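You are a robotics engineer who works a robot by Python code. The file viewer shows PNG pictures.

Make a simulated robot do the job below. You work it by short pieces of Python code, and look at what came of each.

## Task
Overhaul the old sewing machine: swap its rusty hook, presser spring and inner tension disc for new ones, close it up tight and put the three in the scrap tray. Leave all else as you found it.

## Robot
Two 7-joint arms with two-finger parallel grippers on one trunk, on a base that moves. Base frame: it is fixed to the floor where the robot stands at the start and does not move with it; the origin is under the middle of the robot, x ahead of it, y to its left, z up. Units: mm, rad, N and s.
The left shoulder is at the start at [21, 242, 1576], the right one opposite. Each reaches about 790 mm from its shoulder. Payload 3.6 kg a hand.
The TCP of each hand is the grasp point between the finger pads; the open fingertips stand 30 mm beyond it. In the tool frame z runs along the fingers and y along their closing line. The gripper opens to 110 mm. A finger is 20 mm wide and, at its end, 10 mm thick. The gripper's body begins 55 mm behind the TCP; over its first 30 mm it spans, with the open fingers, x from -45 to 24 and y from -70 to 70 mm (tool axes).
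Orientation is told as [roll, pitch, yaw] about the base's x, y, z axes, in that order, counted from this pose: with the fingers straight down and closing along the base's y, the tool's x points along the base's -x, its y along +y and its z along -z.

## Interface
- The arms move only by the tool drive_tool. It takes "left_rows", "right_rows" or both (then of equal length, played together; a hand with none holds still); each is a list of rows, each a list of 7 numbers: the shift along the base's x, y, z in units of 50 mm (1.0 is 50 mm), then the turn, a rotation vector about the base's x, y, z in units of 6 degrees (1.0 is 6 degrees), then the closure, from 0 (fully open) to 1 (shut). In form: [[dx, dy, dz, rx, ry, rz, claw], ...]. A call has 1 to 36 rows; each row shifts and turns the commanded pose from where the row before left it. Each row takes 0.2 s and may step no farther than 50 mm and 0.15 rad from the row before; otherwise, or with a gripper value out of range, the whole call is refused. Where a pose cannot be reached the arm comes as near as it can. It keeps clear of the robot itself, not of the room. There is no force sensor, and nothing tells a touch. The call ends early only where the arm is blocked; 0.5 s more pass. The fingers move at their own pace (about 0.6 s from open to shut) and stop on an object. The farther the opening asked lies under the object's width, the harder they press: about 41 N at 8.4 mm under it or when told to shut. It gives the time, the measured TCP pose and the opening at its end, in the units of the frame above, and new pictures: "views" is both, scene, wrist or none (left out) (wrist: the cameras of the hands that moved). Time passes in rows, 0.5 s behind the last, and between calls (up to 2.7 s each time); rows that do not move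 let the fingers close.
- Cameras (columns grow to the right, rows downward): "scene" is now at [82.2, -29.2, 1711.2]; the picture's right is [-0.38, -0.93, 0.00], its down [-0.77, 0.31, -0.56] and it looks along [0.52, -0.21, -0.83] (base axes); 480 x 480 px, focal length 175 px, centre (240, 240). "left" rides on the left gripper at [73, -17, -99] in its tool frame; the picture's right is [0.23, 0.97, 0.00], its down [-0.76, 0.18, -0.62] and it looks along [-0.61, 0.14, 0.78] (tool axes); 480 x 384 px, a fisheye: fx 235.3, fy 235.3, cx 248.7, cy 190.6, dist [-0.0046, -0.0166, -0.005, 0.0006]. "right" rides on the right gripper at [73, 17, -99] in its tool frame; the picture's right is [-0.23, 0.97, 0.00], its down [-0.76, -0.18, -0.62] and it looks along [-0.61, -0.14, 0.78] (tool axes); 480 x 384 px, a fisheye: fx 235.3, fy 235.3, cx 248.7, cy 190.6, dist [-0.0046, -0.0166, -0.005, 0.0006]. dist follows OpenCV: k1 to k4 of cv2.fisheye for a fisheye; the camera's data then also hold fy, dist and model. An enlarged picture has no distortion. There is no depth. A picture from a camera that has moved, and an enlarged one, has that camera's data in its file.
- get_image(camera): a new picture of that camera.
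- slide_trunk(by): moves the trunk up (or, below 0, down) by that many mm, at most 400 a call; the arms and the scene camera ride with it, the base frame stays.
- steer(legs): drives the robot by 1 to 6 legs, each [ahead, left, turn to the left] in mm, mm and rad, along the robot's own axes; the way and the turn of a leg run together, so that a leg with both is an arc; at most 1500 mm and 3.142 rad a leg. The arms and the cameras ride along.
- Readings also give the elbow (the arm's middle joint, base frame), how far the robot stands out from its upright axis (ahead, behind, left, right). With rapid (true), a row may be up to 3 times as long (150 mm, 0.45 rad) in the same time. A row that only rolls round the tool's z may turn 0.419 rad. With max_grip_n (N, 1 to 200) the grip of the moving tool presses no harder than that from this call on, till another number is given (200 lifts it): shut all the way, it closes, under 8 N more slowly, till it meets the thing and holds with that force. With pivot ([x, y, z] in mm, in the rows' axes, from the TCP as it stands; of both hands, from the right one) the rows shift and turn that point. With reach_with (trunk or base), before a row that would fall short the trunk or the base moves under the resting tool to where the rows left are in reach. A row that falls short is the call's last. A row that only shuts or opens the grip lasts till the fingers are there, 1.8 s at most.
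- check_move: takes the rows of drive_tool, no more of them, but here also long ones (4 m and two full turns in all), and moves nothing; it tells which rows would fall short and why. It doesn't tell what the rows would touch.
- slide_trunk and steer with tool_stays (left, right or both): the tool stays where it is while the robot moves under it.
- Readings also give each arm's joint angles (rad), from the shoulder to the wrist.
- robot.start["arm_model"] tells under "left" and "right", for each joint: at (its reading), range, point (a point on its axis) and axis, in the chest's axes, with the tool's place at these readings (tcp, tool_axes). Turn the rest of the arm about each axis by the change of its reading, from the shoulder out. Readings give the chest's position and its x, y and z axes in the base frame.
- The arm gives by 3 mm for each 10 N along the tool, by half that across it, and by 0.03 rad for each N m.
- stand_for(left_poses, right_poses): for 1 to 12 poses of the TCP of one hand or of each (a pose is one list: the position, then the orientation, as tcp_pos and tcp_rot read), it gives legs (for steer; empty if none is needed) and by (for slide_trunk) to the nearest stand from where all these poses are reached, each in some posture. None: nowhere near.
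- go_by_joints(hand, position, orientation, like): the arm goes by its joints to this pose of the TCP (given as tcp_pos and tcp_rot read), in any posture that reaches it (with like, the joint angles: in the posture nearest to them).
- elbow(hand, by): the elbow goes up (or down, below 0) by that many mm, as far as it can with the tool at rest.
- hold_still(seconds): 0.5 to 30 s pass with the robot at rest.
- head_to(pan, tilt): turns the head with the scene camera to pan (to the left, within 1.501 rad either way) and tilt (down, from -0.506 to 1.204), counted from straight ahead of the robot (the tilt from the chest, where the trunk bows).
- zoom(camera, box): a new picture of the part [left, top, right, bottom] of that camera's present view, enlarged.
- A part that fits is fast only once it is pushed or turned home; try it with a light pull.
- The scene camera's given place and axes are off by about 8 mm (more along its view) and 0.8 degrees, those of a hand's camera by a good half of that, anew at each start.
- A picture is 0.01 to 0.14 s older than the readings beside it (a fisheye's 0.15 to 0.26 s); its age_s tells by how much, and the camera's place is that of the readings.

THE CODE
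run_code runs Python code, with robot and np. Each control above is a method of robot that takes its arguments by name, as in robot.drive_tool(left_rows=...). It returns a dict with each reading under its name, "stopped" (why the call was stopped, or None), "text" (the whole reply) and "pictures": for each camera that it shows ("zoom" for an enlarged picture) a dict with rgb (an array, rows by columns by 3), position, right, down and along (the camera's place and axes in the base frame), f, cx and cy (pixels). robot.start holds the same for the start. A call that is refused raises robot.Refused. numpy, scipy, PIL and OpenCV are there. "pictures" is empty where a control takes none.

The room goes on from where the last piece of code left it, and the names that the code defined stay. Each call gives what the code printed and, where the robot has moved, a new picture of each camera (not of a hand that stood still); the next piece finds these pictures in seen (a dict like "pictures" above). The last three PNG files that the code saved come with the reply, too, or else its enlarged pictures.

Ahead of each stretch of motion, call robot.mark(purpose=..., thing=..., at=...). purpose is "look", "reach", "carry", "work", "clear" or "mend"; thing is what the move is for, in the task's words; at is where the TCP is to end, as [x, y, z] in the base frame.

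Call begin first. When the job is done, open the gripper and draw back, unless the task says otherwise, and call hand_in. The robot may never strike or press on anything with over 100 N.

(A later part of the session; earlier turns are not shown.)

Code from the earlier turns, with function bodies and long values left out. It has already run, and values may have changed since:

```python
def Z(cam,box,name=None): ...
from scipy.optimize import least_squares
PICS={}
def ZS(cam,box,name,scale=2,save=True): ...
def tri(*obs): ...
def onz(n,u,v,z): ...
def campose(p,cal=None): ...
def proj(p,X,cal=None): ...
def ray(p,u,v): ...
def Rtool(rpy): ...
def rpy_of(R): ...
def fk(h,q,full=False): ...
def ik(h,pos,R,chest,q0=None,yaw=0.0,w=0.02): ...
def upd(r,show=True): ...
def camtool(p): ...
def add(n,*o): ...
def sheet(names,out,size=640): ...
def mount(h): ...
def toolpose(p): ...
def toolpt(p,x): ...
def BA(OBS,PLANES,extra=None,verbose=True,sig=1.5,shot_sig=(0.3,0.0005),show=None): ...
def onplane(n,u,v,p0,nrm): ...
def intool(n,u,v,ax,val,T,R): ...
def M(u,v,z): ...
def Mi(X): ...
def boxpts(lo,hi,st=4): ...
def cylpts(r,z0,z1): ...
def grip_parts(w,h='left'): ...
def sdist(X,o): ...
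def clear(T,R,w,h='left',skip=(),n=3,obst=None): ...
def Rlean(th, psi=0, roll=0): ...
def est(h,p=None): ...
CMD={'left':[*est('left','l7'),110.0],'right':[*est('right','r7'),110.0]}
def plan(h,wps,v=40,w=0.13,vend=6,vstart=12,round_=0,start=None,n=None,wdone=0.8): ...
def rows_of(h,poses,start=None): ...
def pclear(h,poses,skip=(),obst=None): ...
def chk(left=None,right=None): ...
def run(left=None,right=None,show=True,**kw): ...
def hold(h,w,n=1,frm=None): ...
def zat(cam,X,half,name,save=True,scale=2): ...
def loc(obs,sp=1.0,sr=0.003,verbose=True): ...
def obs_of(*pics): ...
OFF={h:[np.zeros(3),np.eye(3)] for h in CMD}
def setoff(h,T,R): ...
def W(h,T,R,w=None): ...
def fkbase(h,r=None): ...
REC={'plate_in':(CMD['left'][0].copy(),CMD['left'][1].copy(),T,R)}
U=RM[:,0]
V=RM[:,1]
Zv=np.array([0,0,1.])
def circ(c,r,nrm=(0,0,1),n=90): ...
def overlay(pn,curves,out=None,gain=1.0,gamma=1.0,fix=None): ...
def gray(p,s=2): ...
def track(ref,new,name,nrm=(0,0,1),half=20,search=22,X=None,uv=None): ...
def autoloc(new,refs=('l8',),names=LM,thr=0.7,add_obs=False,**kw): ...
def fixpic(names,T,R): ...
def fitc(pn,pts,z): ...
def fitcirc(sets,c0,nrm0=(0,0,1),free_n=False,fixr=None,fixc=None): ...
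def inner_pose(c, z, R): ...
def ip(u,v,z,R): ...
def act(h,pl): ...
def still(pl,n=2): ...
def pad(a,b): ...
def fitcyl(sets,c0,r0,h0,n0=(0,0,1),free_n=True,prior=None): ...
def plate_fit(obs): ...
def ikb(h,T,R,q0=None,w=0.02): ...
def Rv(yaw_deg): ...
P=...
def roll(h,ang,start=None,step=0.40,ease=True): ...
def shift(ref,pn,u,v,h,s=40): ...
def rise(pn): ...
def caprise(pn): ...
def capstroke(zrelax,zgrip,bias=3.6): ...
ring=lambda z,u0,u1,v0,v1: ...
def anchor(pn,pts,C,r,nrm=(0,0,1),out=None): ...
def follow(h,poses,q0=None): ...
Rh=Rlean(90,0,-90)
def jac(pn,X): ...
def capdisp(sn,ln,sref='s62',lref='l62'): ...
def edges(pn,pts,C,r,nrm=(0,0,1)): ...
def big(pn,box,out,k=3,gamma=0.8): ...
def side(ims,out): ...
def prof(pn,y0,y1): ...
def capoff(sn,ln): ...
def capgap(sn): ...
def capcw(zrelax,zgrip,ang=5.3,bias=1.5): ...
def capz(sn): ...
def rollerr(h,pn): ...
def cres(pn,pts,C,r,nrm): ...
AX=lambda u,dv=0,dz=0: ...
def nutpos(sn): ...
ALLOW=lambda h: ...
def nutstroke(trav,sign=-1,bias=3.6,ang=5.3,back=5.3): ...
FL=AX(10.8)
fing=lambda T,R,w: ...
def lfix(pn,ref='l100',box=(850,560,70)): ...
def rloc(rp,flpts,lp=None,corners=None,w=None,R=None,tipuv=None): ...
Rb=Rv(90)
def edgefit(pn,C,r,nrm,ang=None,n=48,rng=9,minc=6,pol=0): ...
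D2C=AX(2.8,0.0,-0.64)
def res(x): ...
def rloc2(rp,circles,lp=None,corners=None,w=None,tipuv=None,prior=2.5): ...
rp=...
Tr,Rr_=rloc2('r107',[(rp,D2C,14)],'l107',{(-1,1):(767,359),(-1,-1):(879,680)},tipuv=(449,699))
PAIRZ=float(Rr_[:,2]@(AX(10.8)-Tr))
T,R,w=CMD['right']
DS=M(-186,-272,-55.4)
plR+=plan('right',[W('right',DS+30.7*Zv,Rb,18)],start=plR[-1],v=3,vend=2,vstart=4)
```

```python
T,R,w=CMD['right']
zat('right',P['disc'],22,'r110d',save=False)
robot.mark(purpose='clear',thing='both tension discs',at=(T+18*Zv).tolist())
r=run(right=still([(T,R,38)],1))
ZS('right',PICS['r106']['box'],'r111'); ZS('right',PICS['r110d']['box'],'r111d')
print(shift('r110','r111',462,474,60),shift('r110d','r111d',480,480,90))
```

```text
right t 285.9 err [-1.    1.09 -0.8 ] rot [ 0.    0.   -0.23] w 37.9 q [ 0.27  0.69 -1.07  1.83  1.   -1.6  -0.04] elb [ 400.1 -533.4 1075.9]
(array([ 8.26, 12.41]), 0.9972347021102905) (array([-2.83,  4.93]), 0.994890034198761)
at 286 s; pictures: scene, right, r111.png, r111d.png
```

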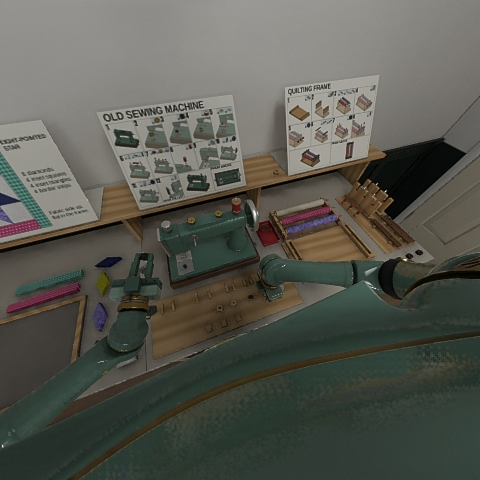

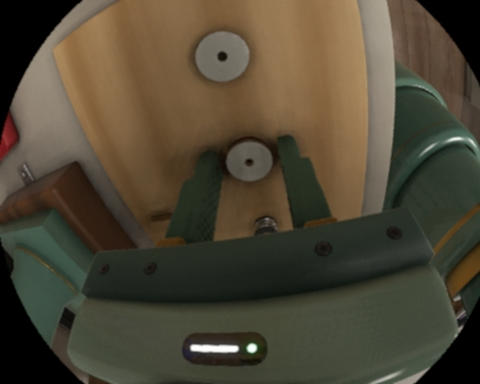

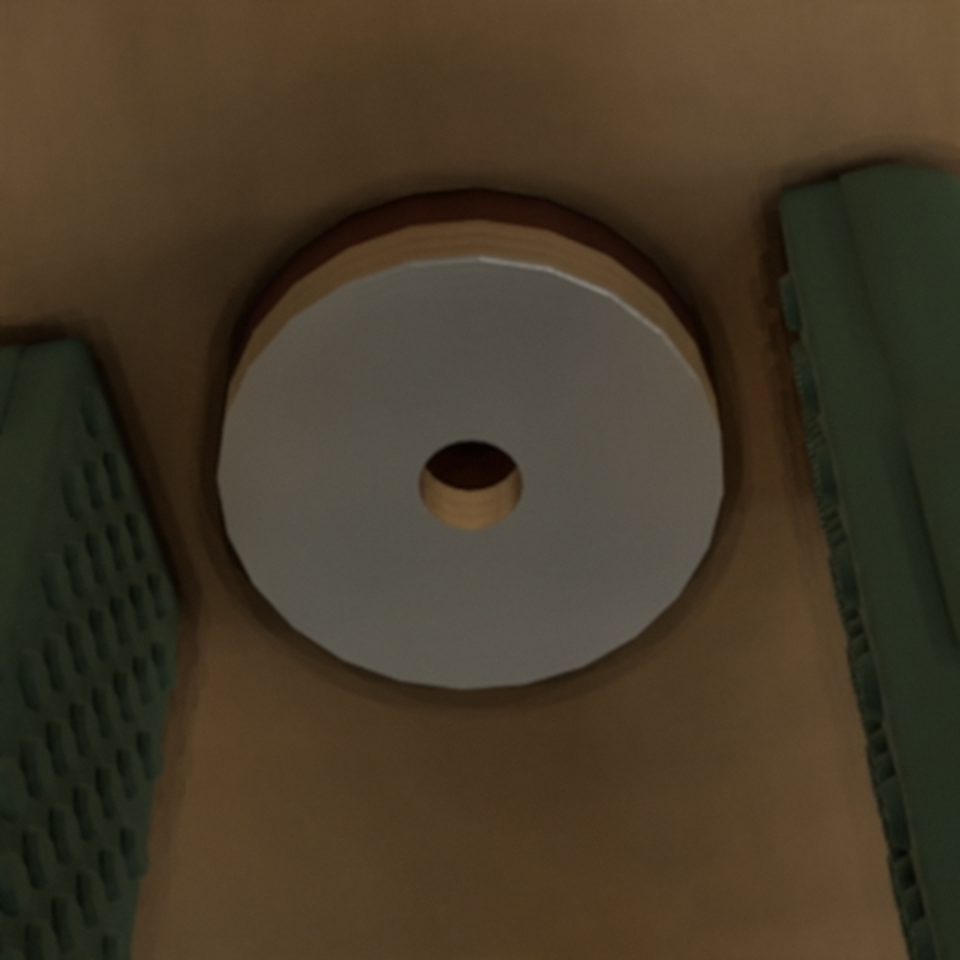

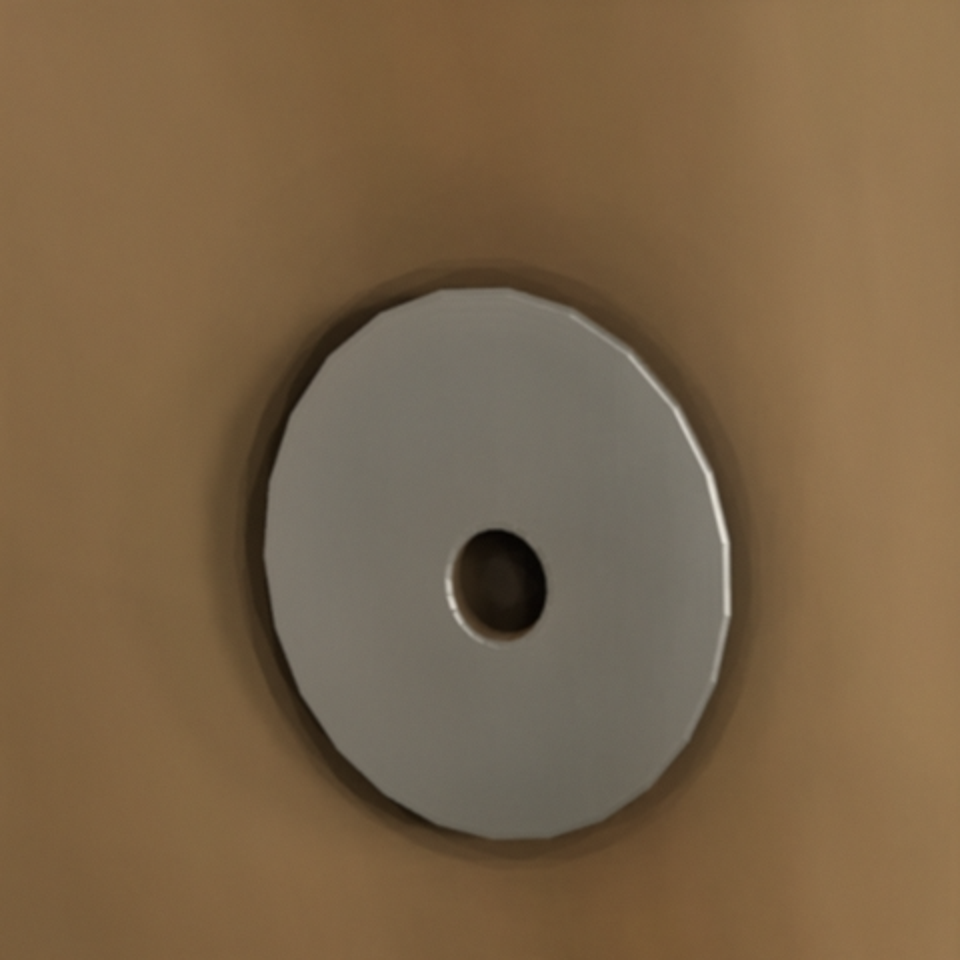

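```python
Tr,Rr_=est('right',PICS['r111']); fixpic(['r111','r111d'],Tr,Rr_); print(Mi(Tr),Mi(CMD['right'][0]))
def fitdisc(pn,C0,nrm,r=13.95,ang=None,rng=14,fix=None):
    C=np.array(C0,float)
    for it,rg in enumerate((rng,7,4)):
        pts=edgefit(pn,C,r,nrm,ang=ang,n=96,rng=rg)
        s=least_squares(lambda x:np.concatenate([cres(pn,pts,C+x,r,nrm),fix(C+x) if fix else []]),np.full(3,0.01),diff_step=1e-2,loss='soft_l1',f_scale=1.5); C=C+s.x
    return C,len(pts),round(float(np.sqrt(np.mean(s.fun**2))),2)
C0=onz('r111c',471,484,Tr[2]-22); C,n,e=fitdisc('r111c',C0,Zv,rng=10); print('outer',Mi(C),Rr_.T@(C-Tr),n,e)
C0=onz('r111dc',497,588,Tr[2]-26); Cn,n,e=fitdisc('r111dc',C0,Zv); print('new',Mi(Cn),Rr_.T@(Cn-Tr),n,e)
overlay('r111c',[circ(C,13.95)]); overlay('r111dc',[circ(Cn,13.95)])
fixpic(['r107'],*toolpose('r107c')); T7,R7=toolpose('r107c'); C7,n,e=fitdisc('r107c',D2C,U,ang=[(30,150),(205,335)],rng=7); print('same fit on the stud',R7.T@(C7-T7),R7.T@(D2C-T7),e)
```

```text
[-186.65 -272.64  -23.73] [-185.65 -272.98  -22.38]
outer [-187.12 -272.29  -46.32] [-0.35  0.47 22.59] 95 0.86
new [-187.57 -337.08  -49.97] [64.45  0.68 26.24] 96 0.92
same fit on the stud [-0.24  0.03 23.68] [-0.19  0.12 23.34] 0.85
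at 286 s; pictures: r111c_o.png, r111dc_o.png
```

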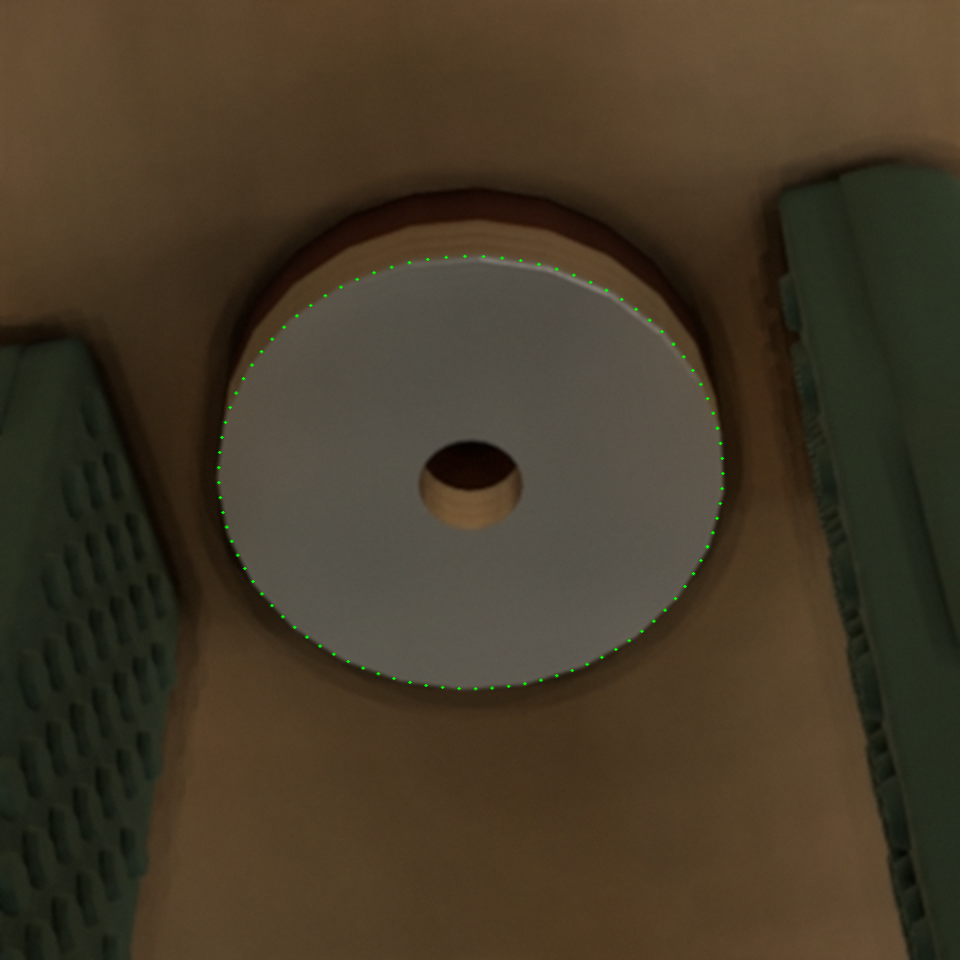

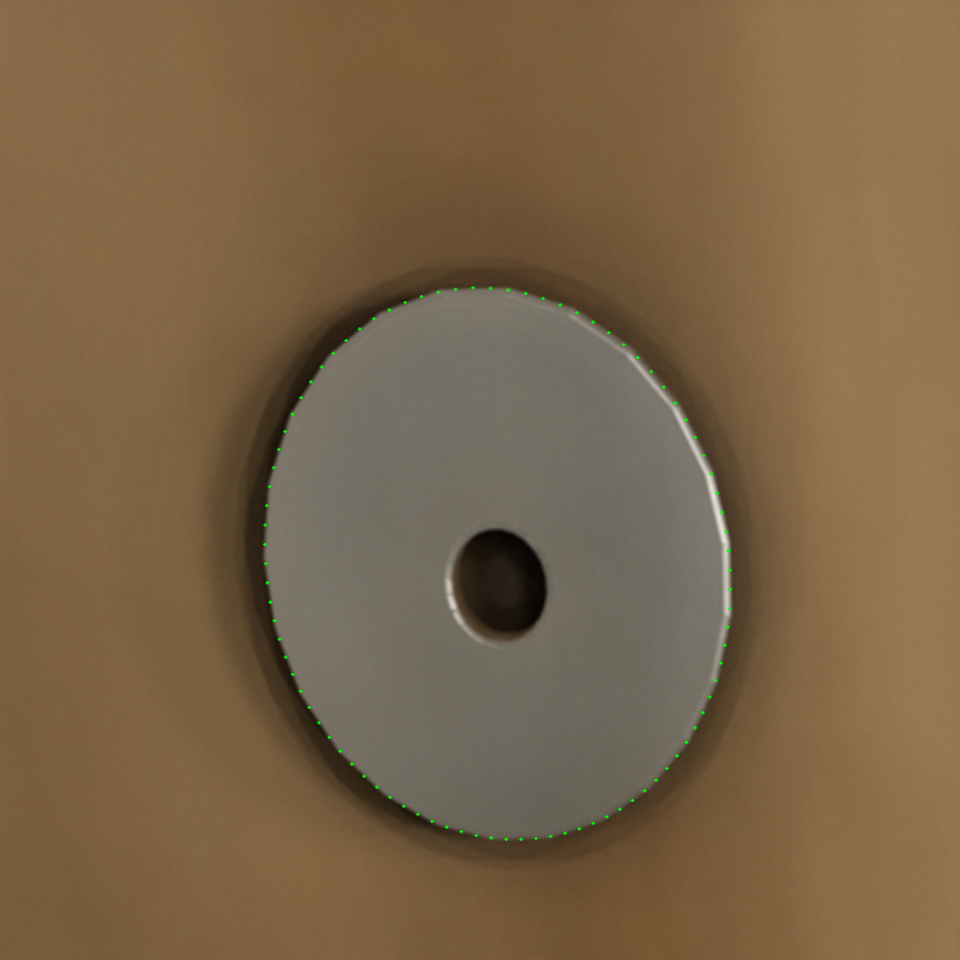

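```python
T,R,w=CMD['right']
dl=Rr_@np.array([64.45+0.1,0.68,0]); dl[2]=0
robot.mark(purpose='reach',thing='new tension disc',at=(Tr+dl).tolist())
pl=plan('right',[(T+dl*0.12+7*Zv,R,38),(T+dl*0.9+7*Zv,R,38),(T+dl+4*Zv,R,37),(T+dl+0.3*Zv,R,36)],v=18,vend=2.5,round_=2)
print([(x[0]-T).round(1).tolist() for x in pl])
r=run(right=still(pl))
ZS('right',PICS['r106']['box'],'r112')
Tr,Rr_=est('right',PICS['r112']); fixpic(['r112'],Tr,Rr_)
C,n,e=fitdisc('r112c',Tr+Rr_@[0,0,26.3],Zv,rng=22); print('new disc in tool',Rr_.T@(C-Tr),n,e)
overlay('r112c',[circ(C,13.95)])
```

```text
[[-0.5, -7.9, 6.4], [-1.5, -23.3, 7.0], [-2.5, -38.8, 7.0], [-3.5, -54.1, 7.0], [-4.1, -63.4, 3.9], [-4.1, -64.4, 0.3]]
right t 287.6 err [-0.18 -1.68 -1.5 ] rot [ 0.    0.   -0.23] w 36.1 q [ 0.23  0.85 -1.03  1.85  1.02 -1.45 -0.17] elb [ 386.4 -575.6 1108.2]
new disc in tool [-0.74  0.14 26.66] 94 0.9
at 288 s; pictures: scene, right, r112.png, r112c_o.png
```

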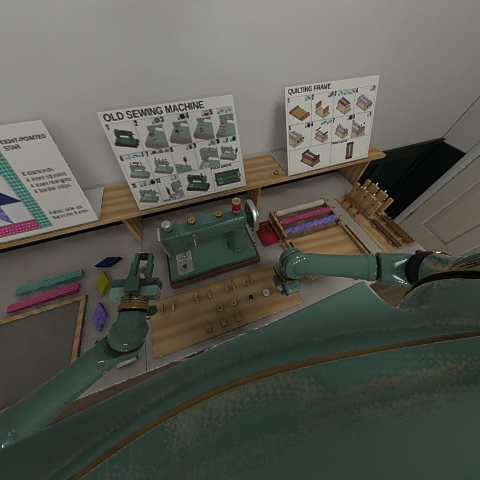

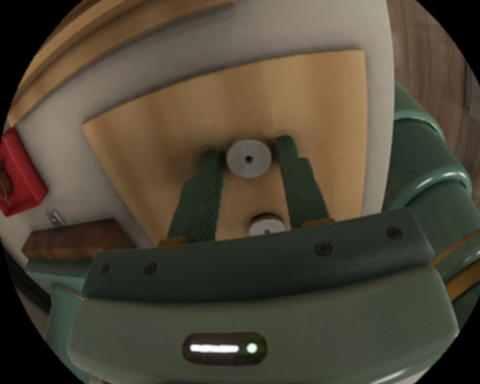

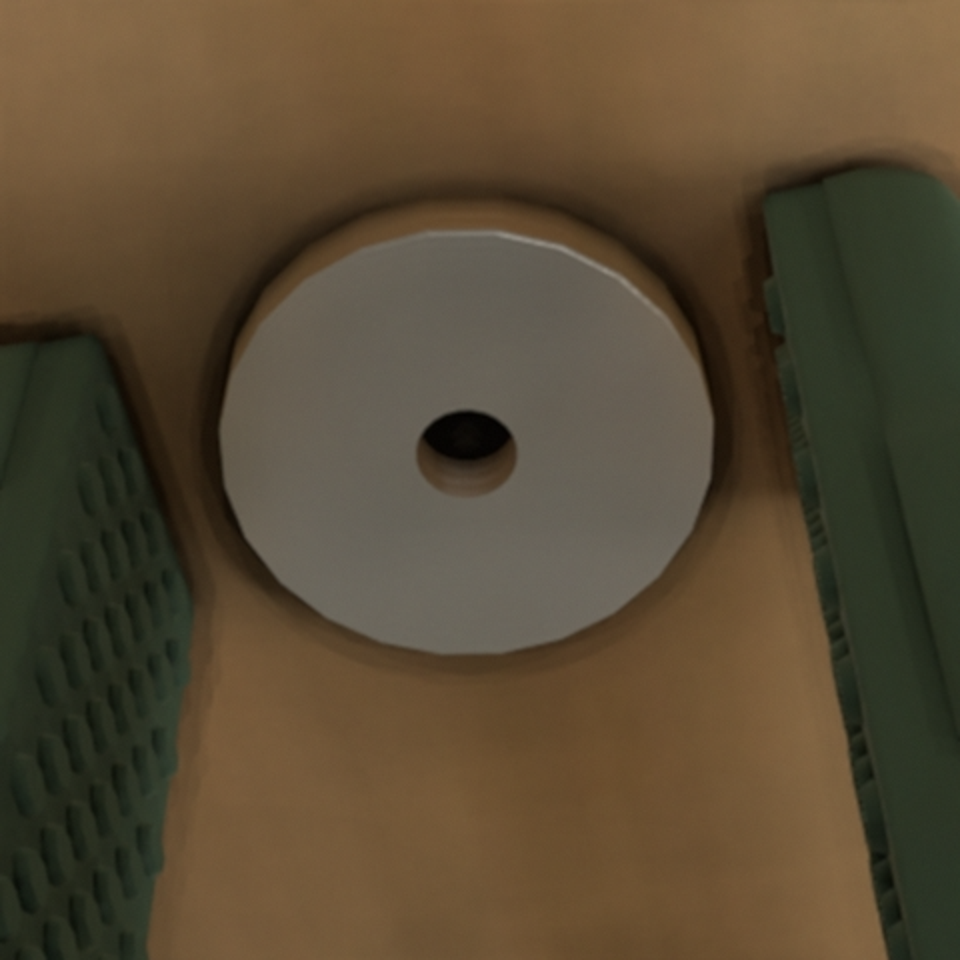

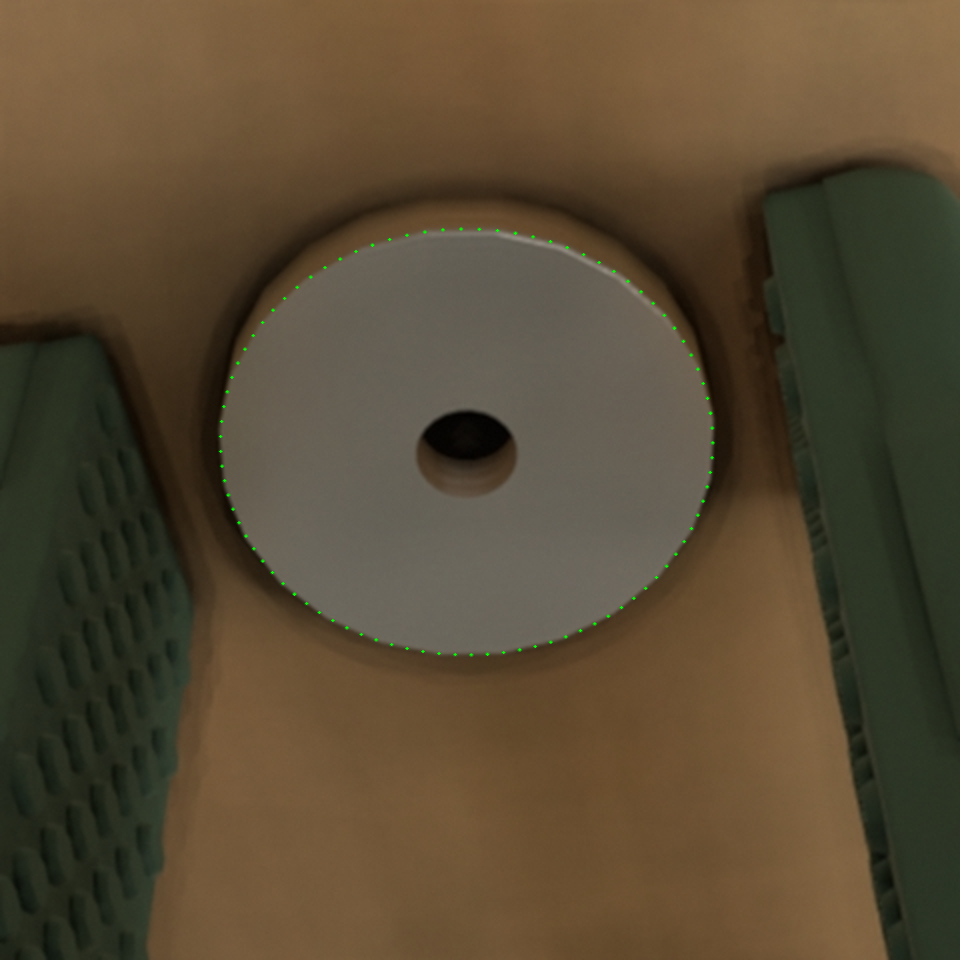

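```python
T,R,w=CMD['right']
r=run(right=still([(T,R,18)],1))
robot.mark(purpose='carry',thing='new tension disc',at=AX(-19.6).tolist())
r=run(right=still(plan('right',[(T+22*Zv,R,18)],v=10,vend=10,vstart=5),1))
ZS('right',PICS['r106']['box'],'r113')
Tr,Rr_=est('right',PICS['r113']); fixpic(['r113'],Tr,Rr_)
C,n,e=fitdisc('r113c',Tr+Rr_@[-0.7,0,26.6],Rr_[:,2],rng=12,ang=[(25,155),(200,335)]); DT=Rr_.T@(C-Tr); print('new disc in tool',DT,n,e)
OFF['right']=[np.array([-0.3,0.8,-2.3]),np.eye(3)]
plR=plan('right',[W('right',M(-170,-300,40),Rlean(10,0,-90),18),W('right',M(-100,-115,128),Rlean(68,0,-90),18),W('right',AX(-74,-0.6),Rh,18),W('right',AX(-56,-0.6),Rh,18)],v=42,w=0.14,round_=8,vend=3.5)
print(len(plR),pclear('right',act('right',plR),skip=('board','discs')),chk(right=plR))
print([Mi(T).round().tolist() for T,R,w in plR])
```

```text
right t 288.4 err [-0.28 -1.68 -1.51] rot [ 0.    0.   -0.23] w 26.6 q [ 0.23  0.85 -1.03  1.85  1.02 -1.45 -0.17] elb [ 386.4 -575.6 1108.2]
right t 289.4 err [ 0.62 -0.78 -1.01] rot [ 0.    0.   -0.23] w 26.6 q [ 0.24  0.89 -1.02  1.93  1.06 -1.51 -0.13] elb [ 387.9 -582.4 1115.4]
new disc in tool [-1.1  -0.18 27.21] 56 1.84
16 (8.2, 'tips', 'tens', 15) every row is in reach
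[[-183.0, -330.0, 9.0], [-176.0, -315.0, 26.0], [-166.0, -292.0, 47.0], [-157.0, -267.0, 58.0], [-148.0, -243.0, 70.0], [-139.0, -219.0, 81.0], [-129.0, -195.0, 93.0], [-120.0, -170.0, 104.0], [-111.0, -146.0, 116.0], [-102.0, -122.0, 127.0], [-93.0, -104.0, 137.0], [-85.0, -90.0, 144.0], [-78.0, -79.0, 150.0], [-71.0, -73.0, 154.0], [-61.0, -71.0, 155.0], [-56.0, -71.0, 155.0]]
at 289 s; pictures: scene, right, r113.png
```

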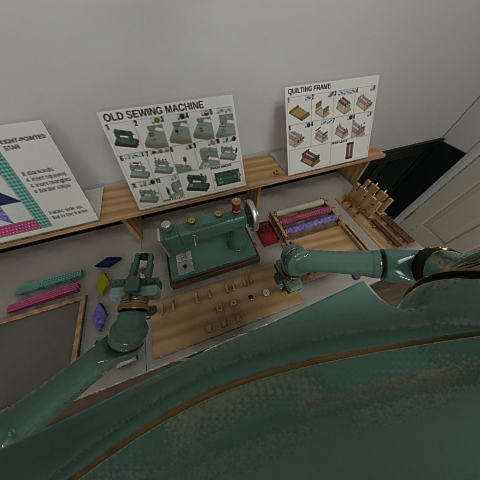

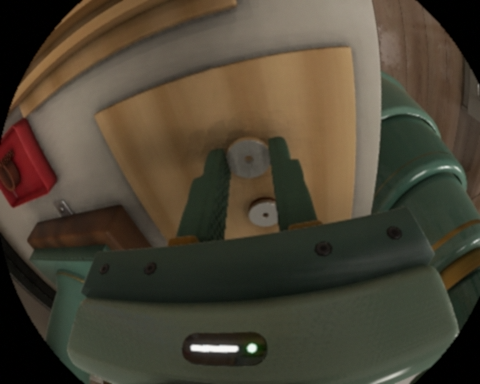

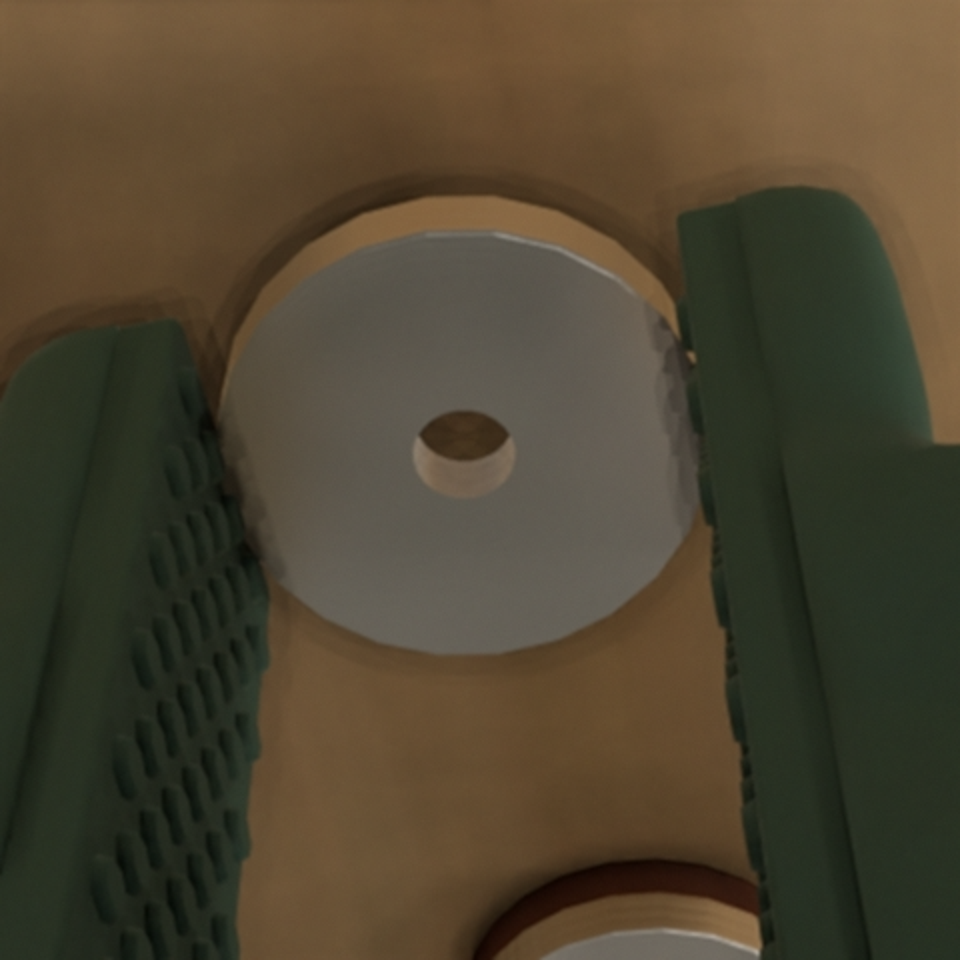

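```python
r=run(right=still(plR))
ZS('right',[PICS['r106']['box'][0]-10,PICS['r106']['box'][1]-28,PICS['r106']['box'][2]+10,PICS['r106']['box'][3]-8],'r114'); ZS('left',PICS['l100']['box'],'l114'); ZS('scene',PICS['s92']['box'],'s114')
```

```text
right t 293.2 err [-1.05  1.56 -0.76] rot [-0.21  0.29 -0.12] w 26.5 q [ 0.41  0.17 -1.43  1.56 -0.67 -1.72  0.64] elb [ 444.1 -379.1 1036.6]
at 293 s; pictures: scene, right, r114.png, l114.png, s114.png
```

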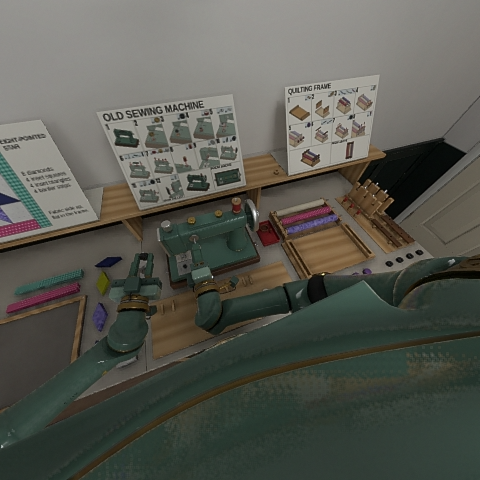

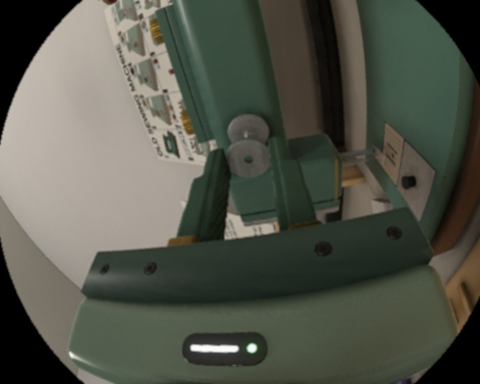

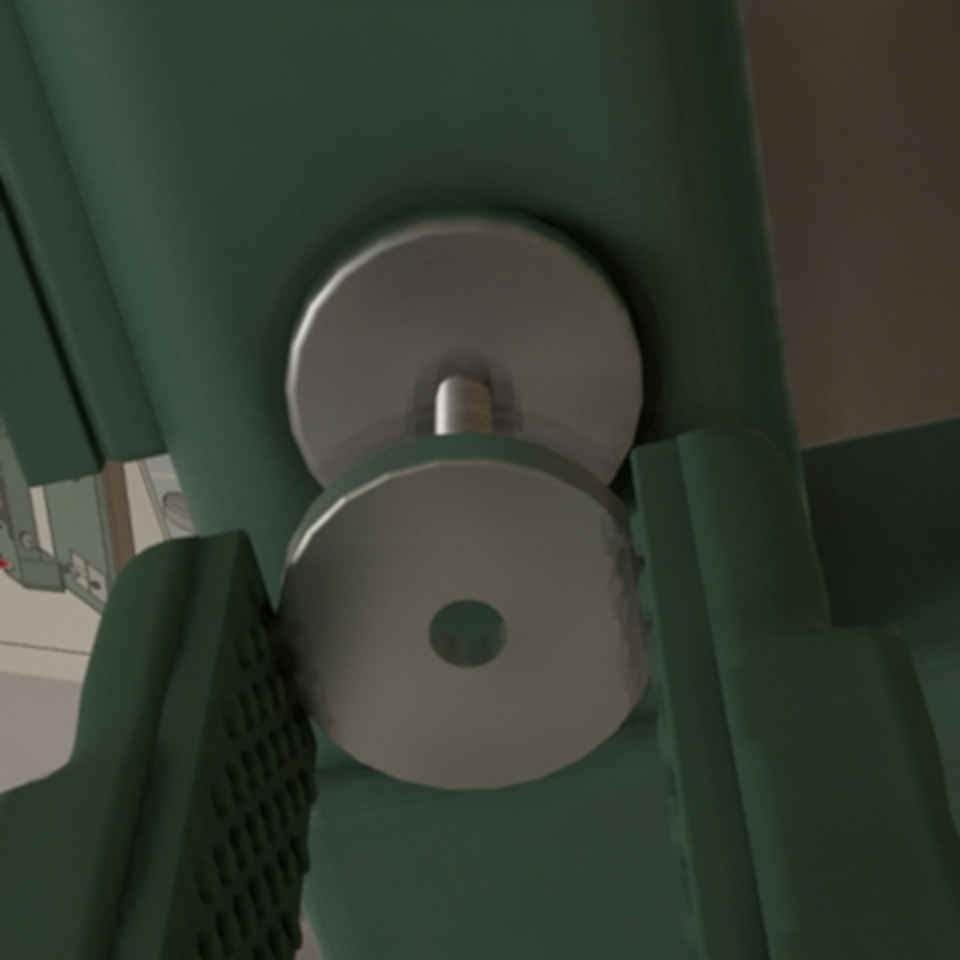

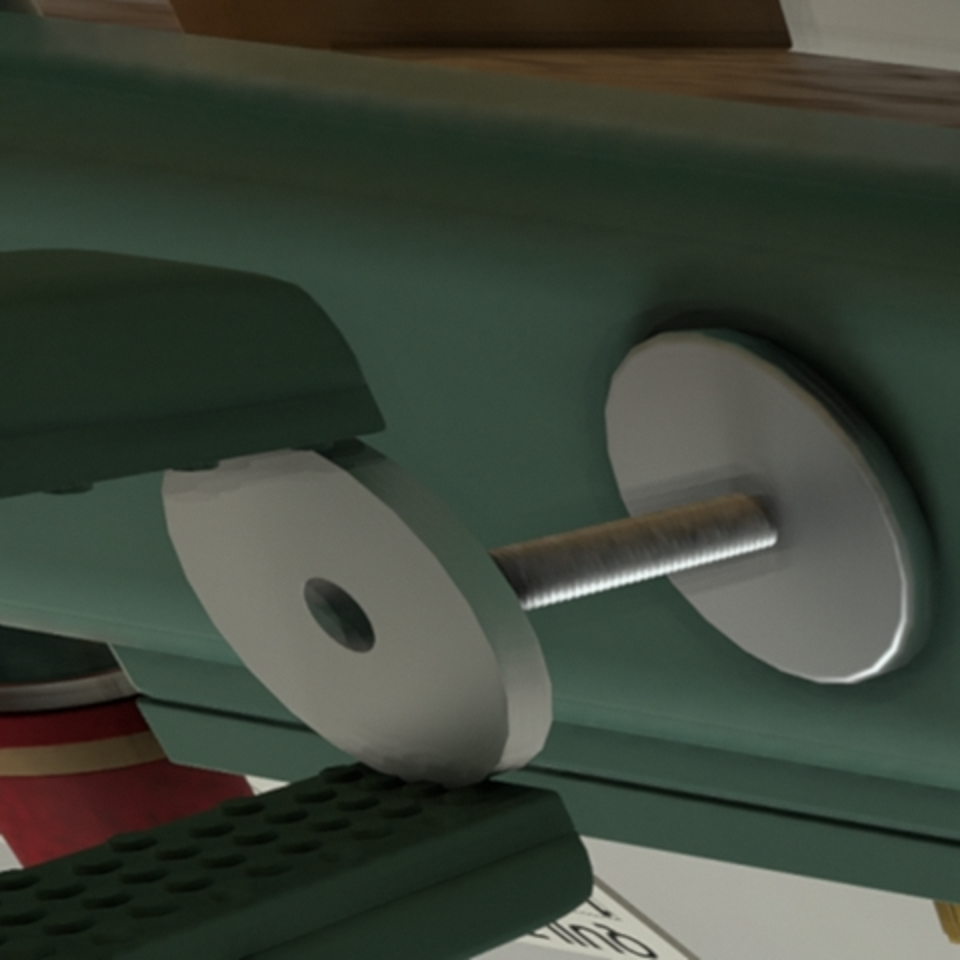

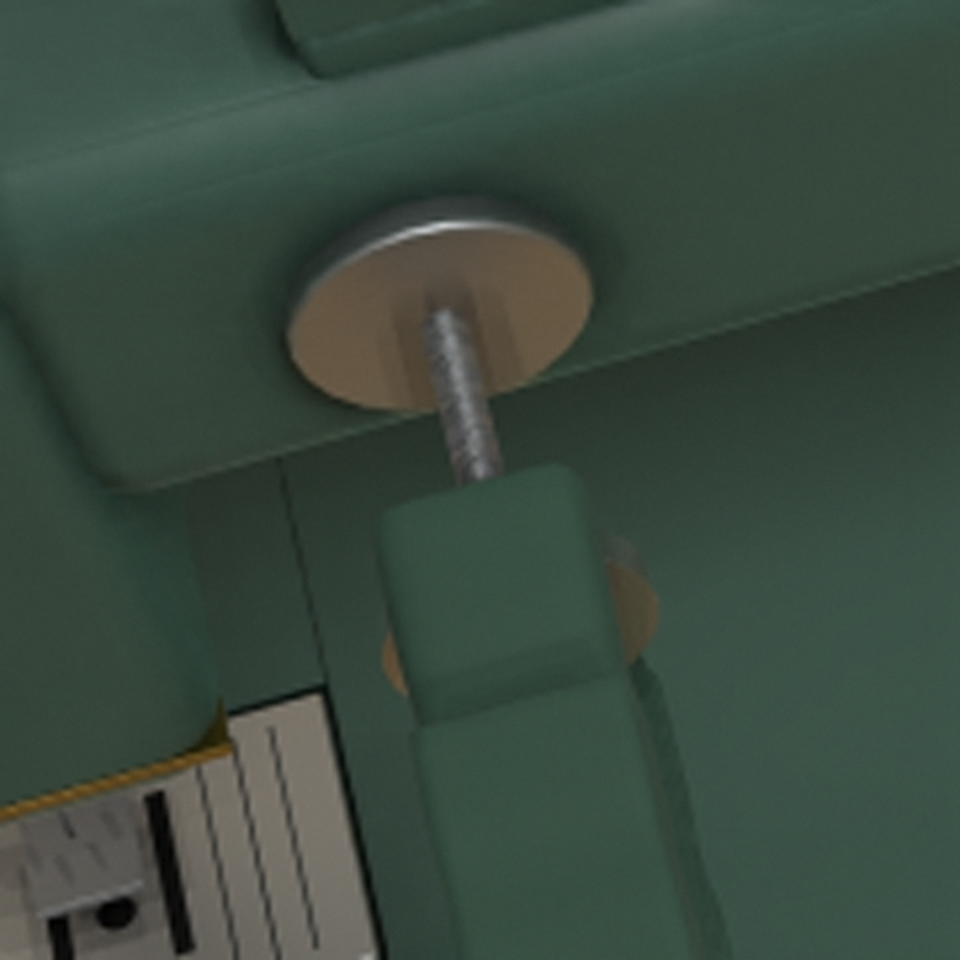

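```python
def holeoff(rp,lp,rhole,lhole,show=False,ang=[(0,205),(335,360)]):
    print('left drift',lfix(lp,'lref',(870,655,44)),end=' ')
    T0,R0=est('right',PICS[rp]); T=T0.copy()
    for it in range(3):
        fixpic([rp],T,R0)
        pts=edgefit(rp+'c',FL,15.75,U,ang=ang,n=96,rng=(16,7,4)[it],pol=-1)
        anchor_=lambda x:(fixpic([rp],T+x,R0),np.concatenate([cres(rp+'c',pts,FL,15.75,U),x*1.0]))[1]
        s=least_squares(anchor_,np.full(3,0.01),diff_step=1e-2,loss='soft_l1',f_scale=1.5); T=T+s.x
    fixpic([rp],T,R0)
    X,rs=tri((rp+'c',*rhole),(lp+'ca',*lhole))
    d=Mi(X)-Mi(AX(0)); print('hole',d.round(2),rs,'in tool',(R0.T@(X-T)).round(2),'hand-cmd',(Mi(T)-Mi(CMD['right'][0])).round(2),'n',len(pts),round(float(np.sqrt(np.mean(s.fun**2))),2))
    if show:
        cs=[circ(FL,15.75,U),np.vstack([circ(AX(u),2.5,U,24) for u in (-17.7,10.8)]),circ(X,13.95,U),circ(X,2.95,U,30)]
        overlay(rp+'c',cs,gamma=0.7); overlay(lp+'ca',cs,gamma=0.7)
    return d
d=holeoff('r114','l114',(467.5,633),(339,614),True)
```

```text
left drift (array([-1. ,  0.6]), 0.66) hole [-30.25  -0.15  -0.39] [0.3, 0.3] in tool [-0.01  0.44 25.93] hand-cmd [-0.51  1.33 -2.12] n 61 1.28
at 293 s; pictures: r114c_o.png, l114ca_o.png
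```

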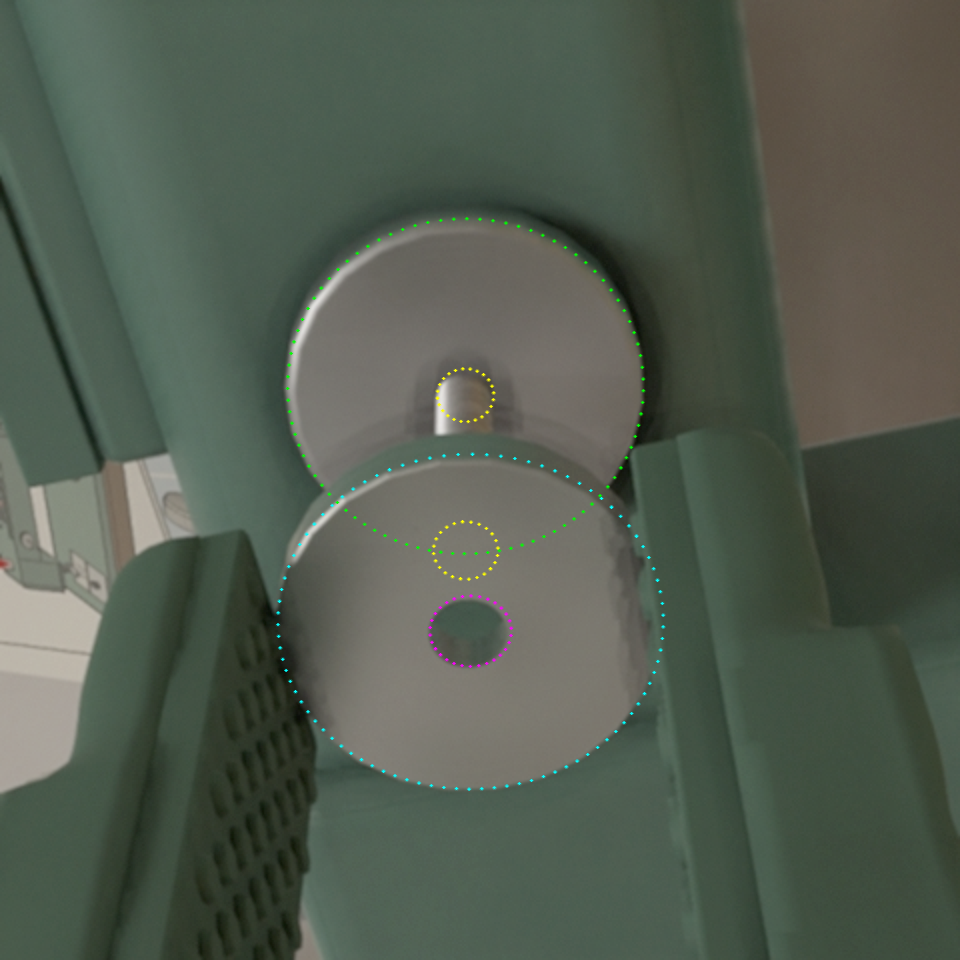

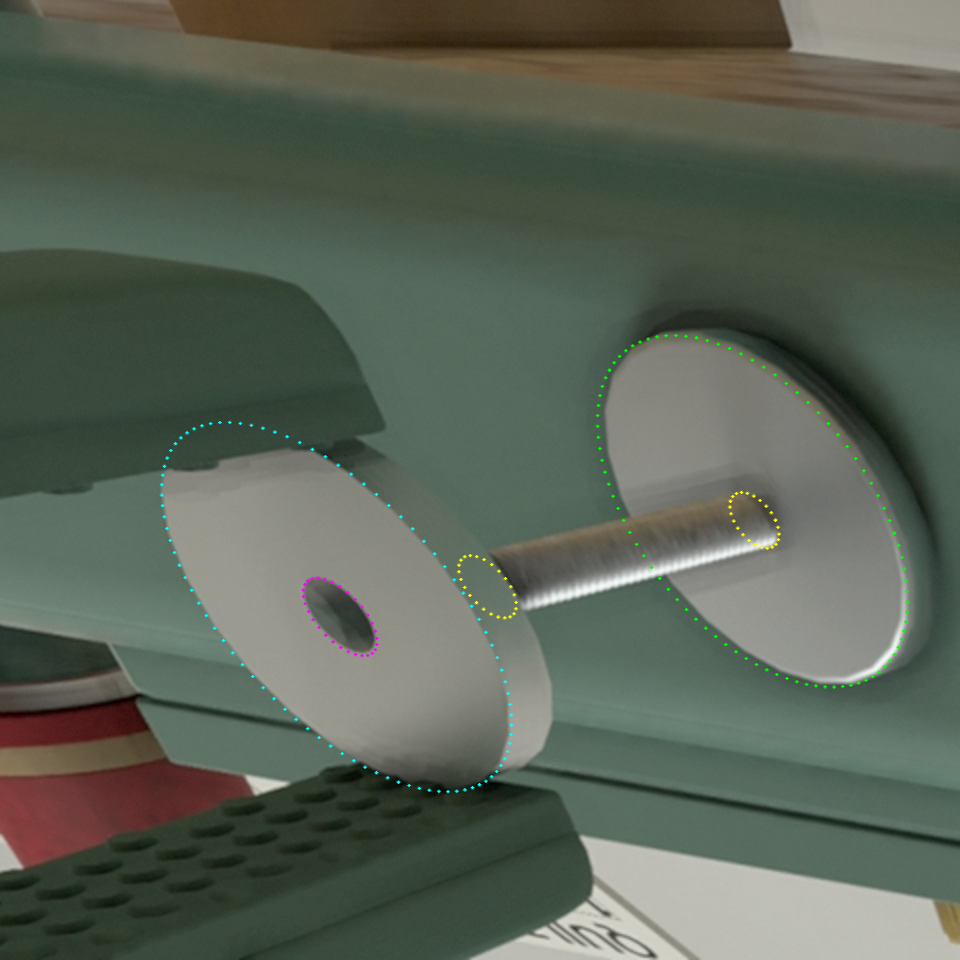

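```python
T,R,w=CMD['right']
pl=plan('right',[(T+4*U+0.1*V+0.25*Zv,R,18),(T+14*U+0.1*V+0.25*Zv,R,18)],v=3.5,vend=3,vstart=4)
r=run(right=still(pl,1))
ZS('right',PICS['r114']['box'],'r115',save=False); ZS('left',PICS['l100']['box'],'l115',save=False)
print(shift('r114','r115',467,760,70)); sheet(['r115','l115'],'a',800)
```

```text
right t 294.4 err [-2.04  0.75 -1.82] rot [-0.21  0.29 -0.12] w 26.5 q [ 0.44  0.16 -1.42  1.54 -0.66 -1.69  0.64] elb [ 453.9 -378.  1040. ]
(array([2.24, 1.41]), 0.9494425654411316)
at 294 s; pictures: scene, right, a.png
```

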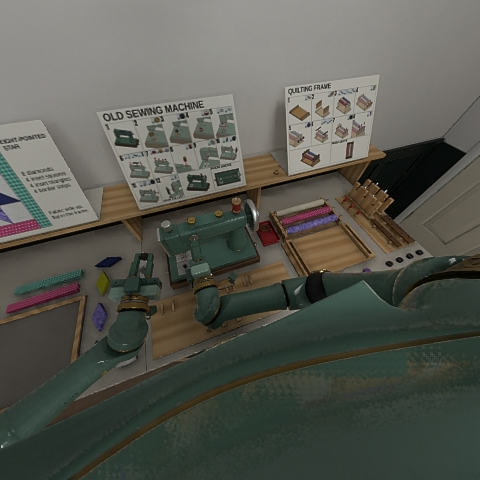

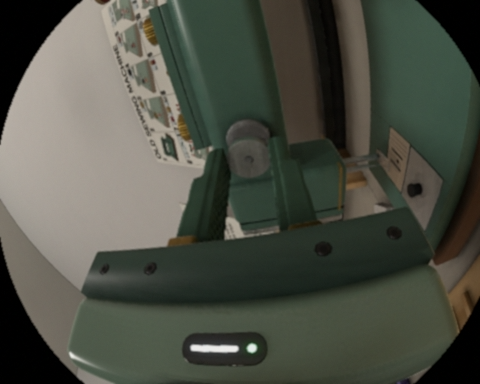

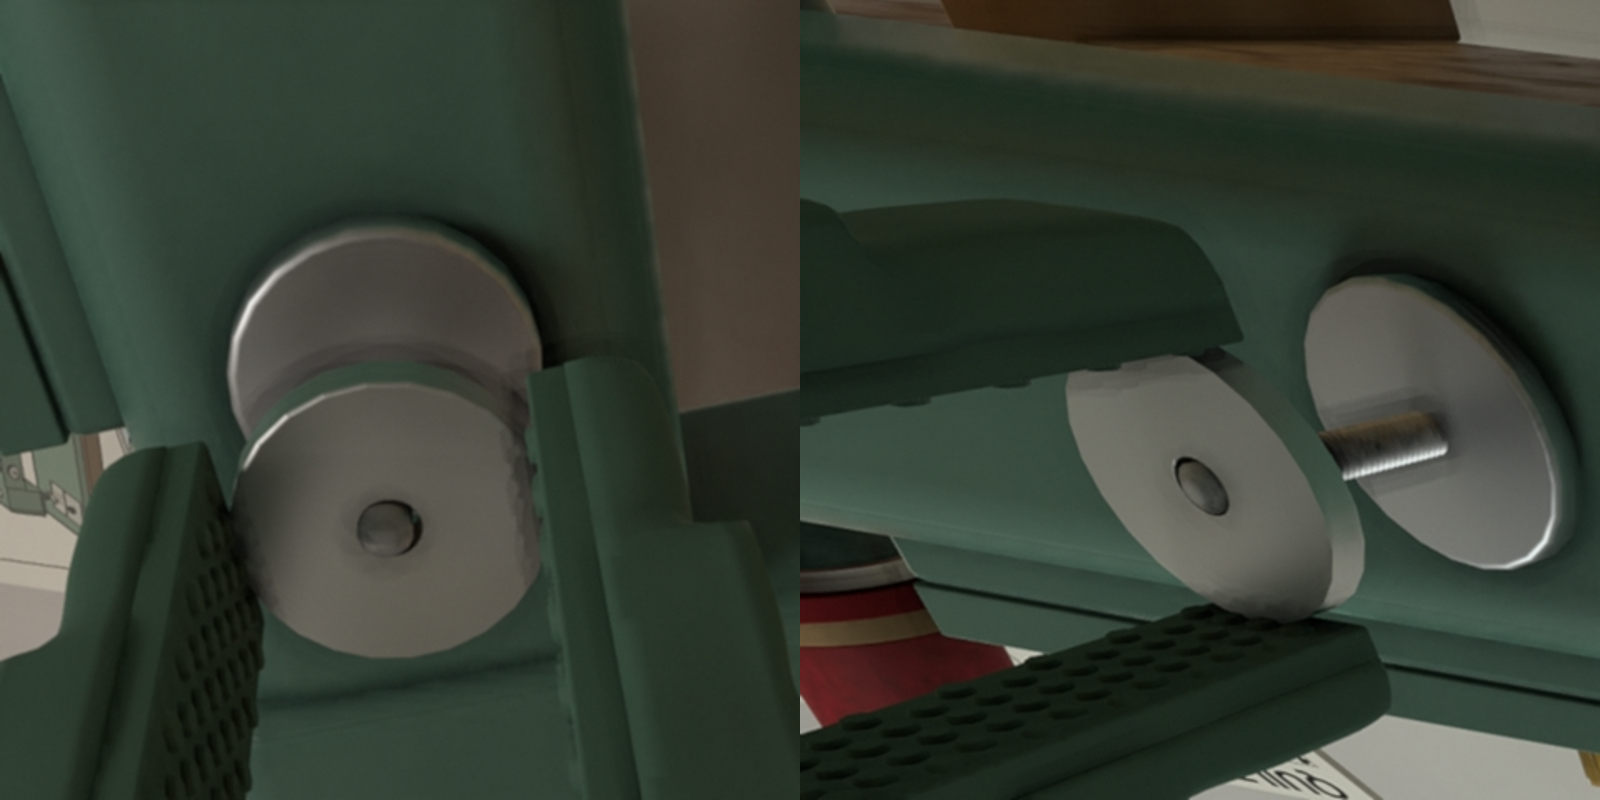

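```python
T,R,w=CMD['right']
pl=plan('right',[(T+26.0*U+0.25*Zv,R,18)],v=6,vend=2,vstart=4)
r=run(right=still(pl,1))
ZS('right',PICS['r106']['box'],'r116',save=False); ZS('left',PICS['l100']['box'],'l116'); ZS('scene',PICS['s92']['box'],'s116',save=False)
sheet(['r116','s116'],'a',800)
print(lfix('l116','lref',(870,655,44)))
overlay('l116ca',[circ(FL,15.75,U),circ(AX(6.8),13.95,U),circ(AX(10.8),13.95,U)],gamma=0.7)
```

```text
right t 295.8 err [-3.91 -0.15 -1.68] rot [-0.33  0.29 -0.12] w 26.5 q [ 0.5   0.15 -1.42  1.48 -0.62 -1.66  0.65] elb [ 472.  -379.  1042.3]
(array([ 18.7, -30.4]), 0.32)
at 296 s; pictures: scene, right, l116.png, a.png, l116ca_o.png
```

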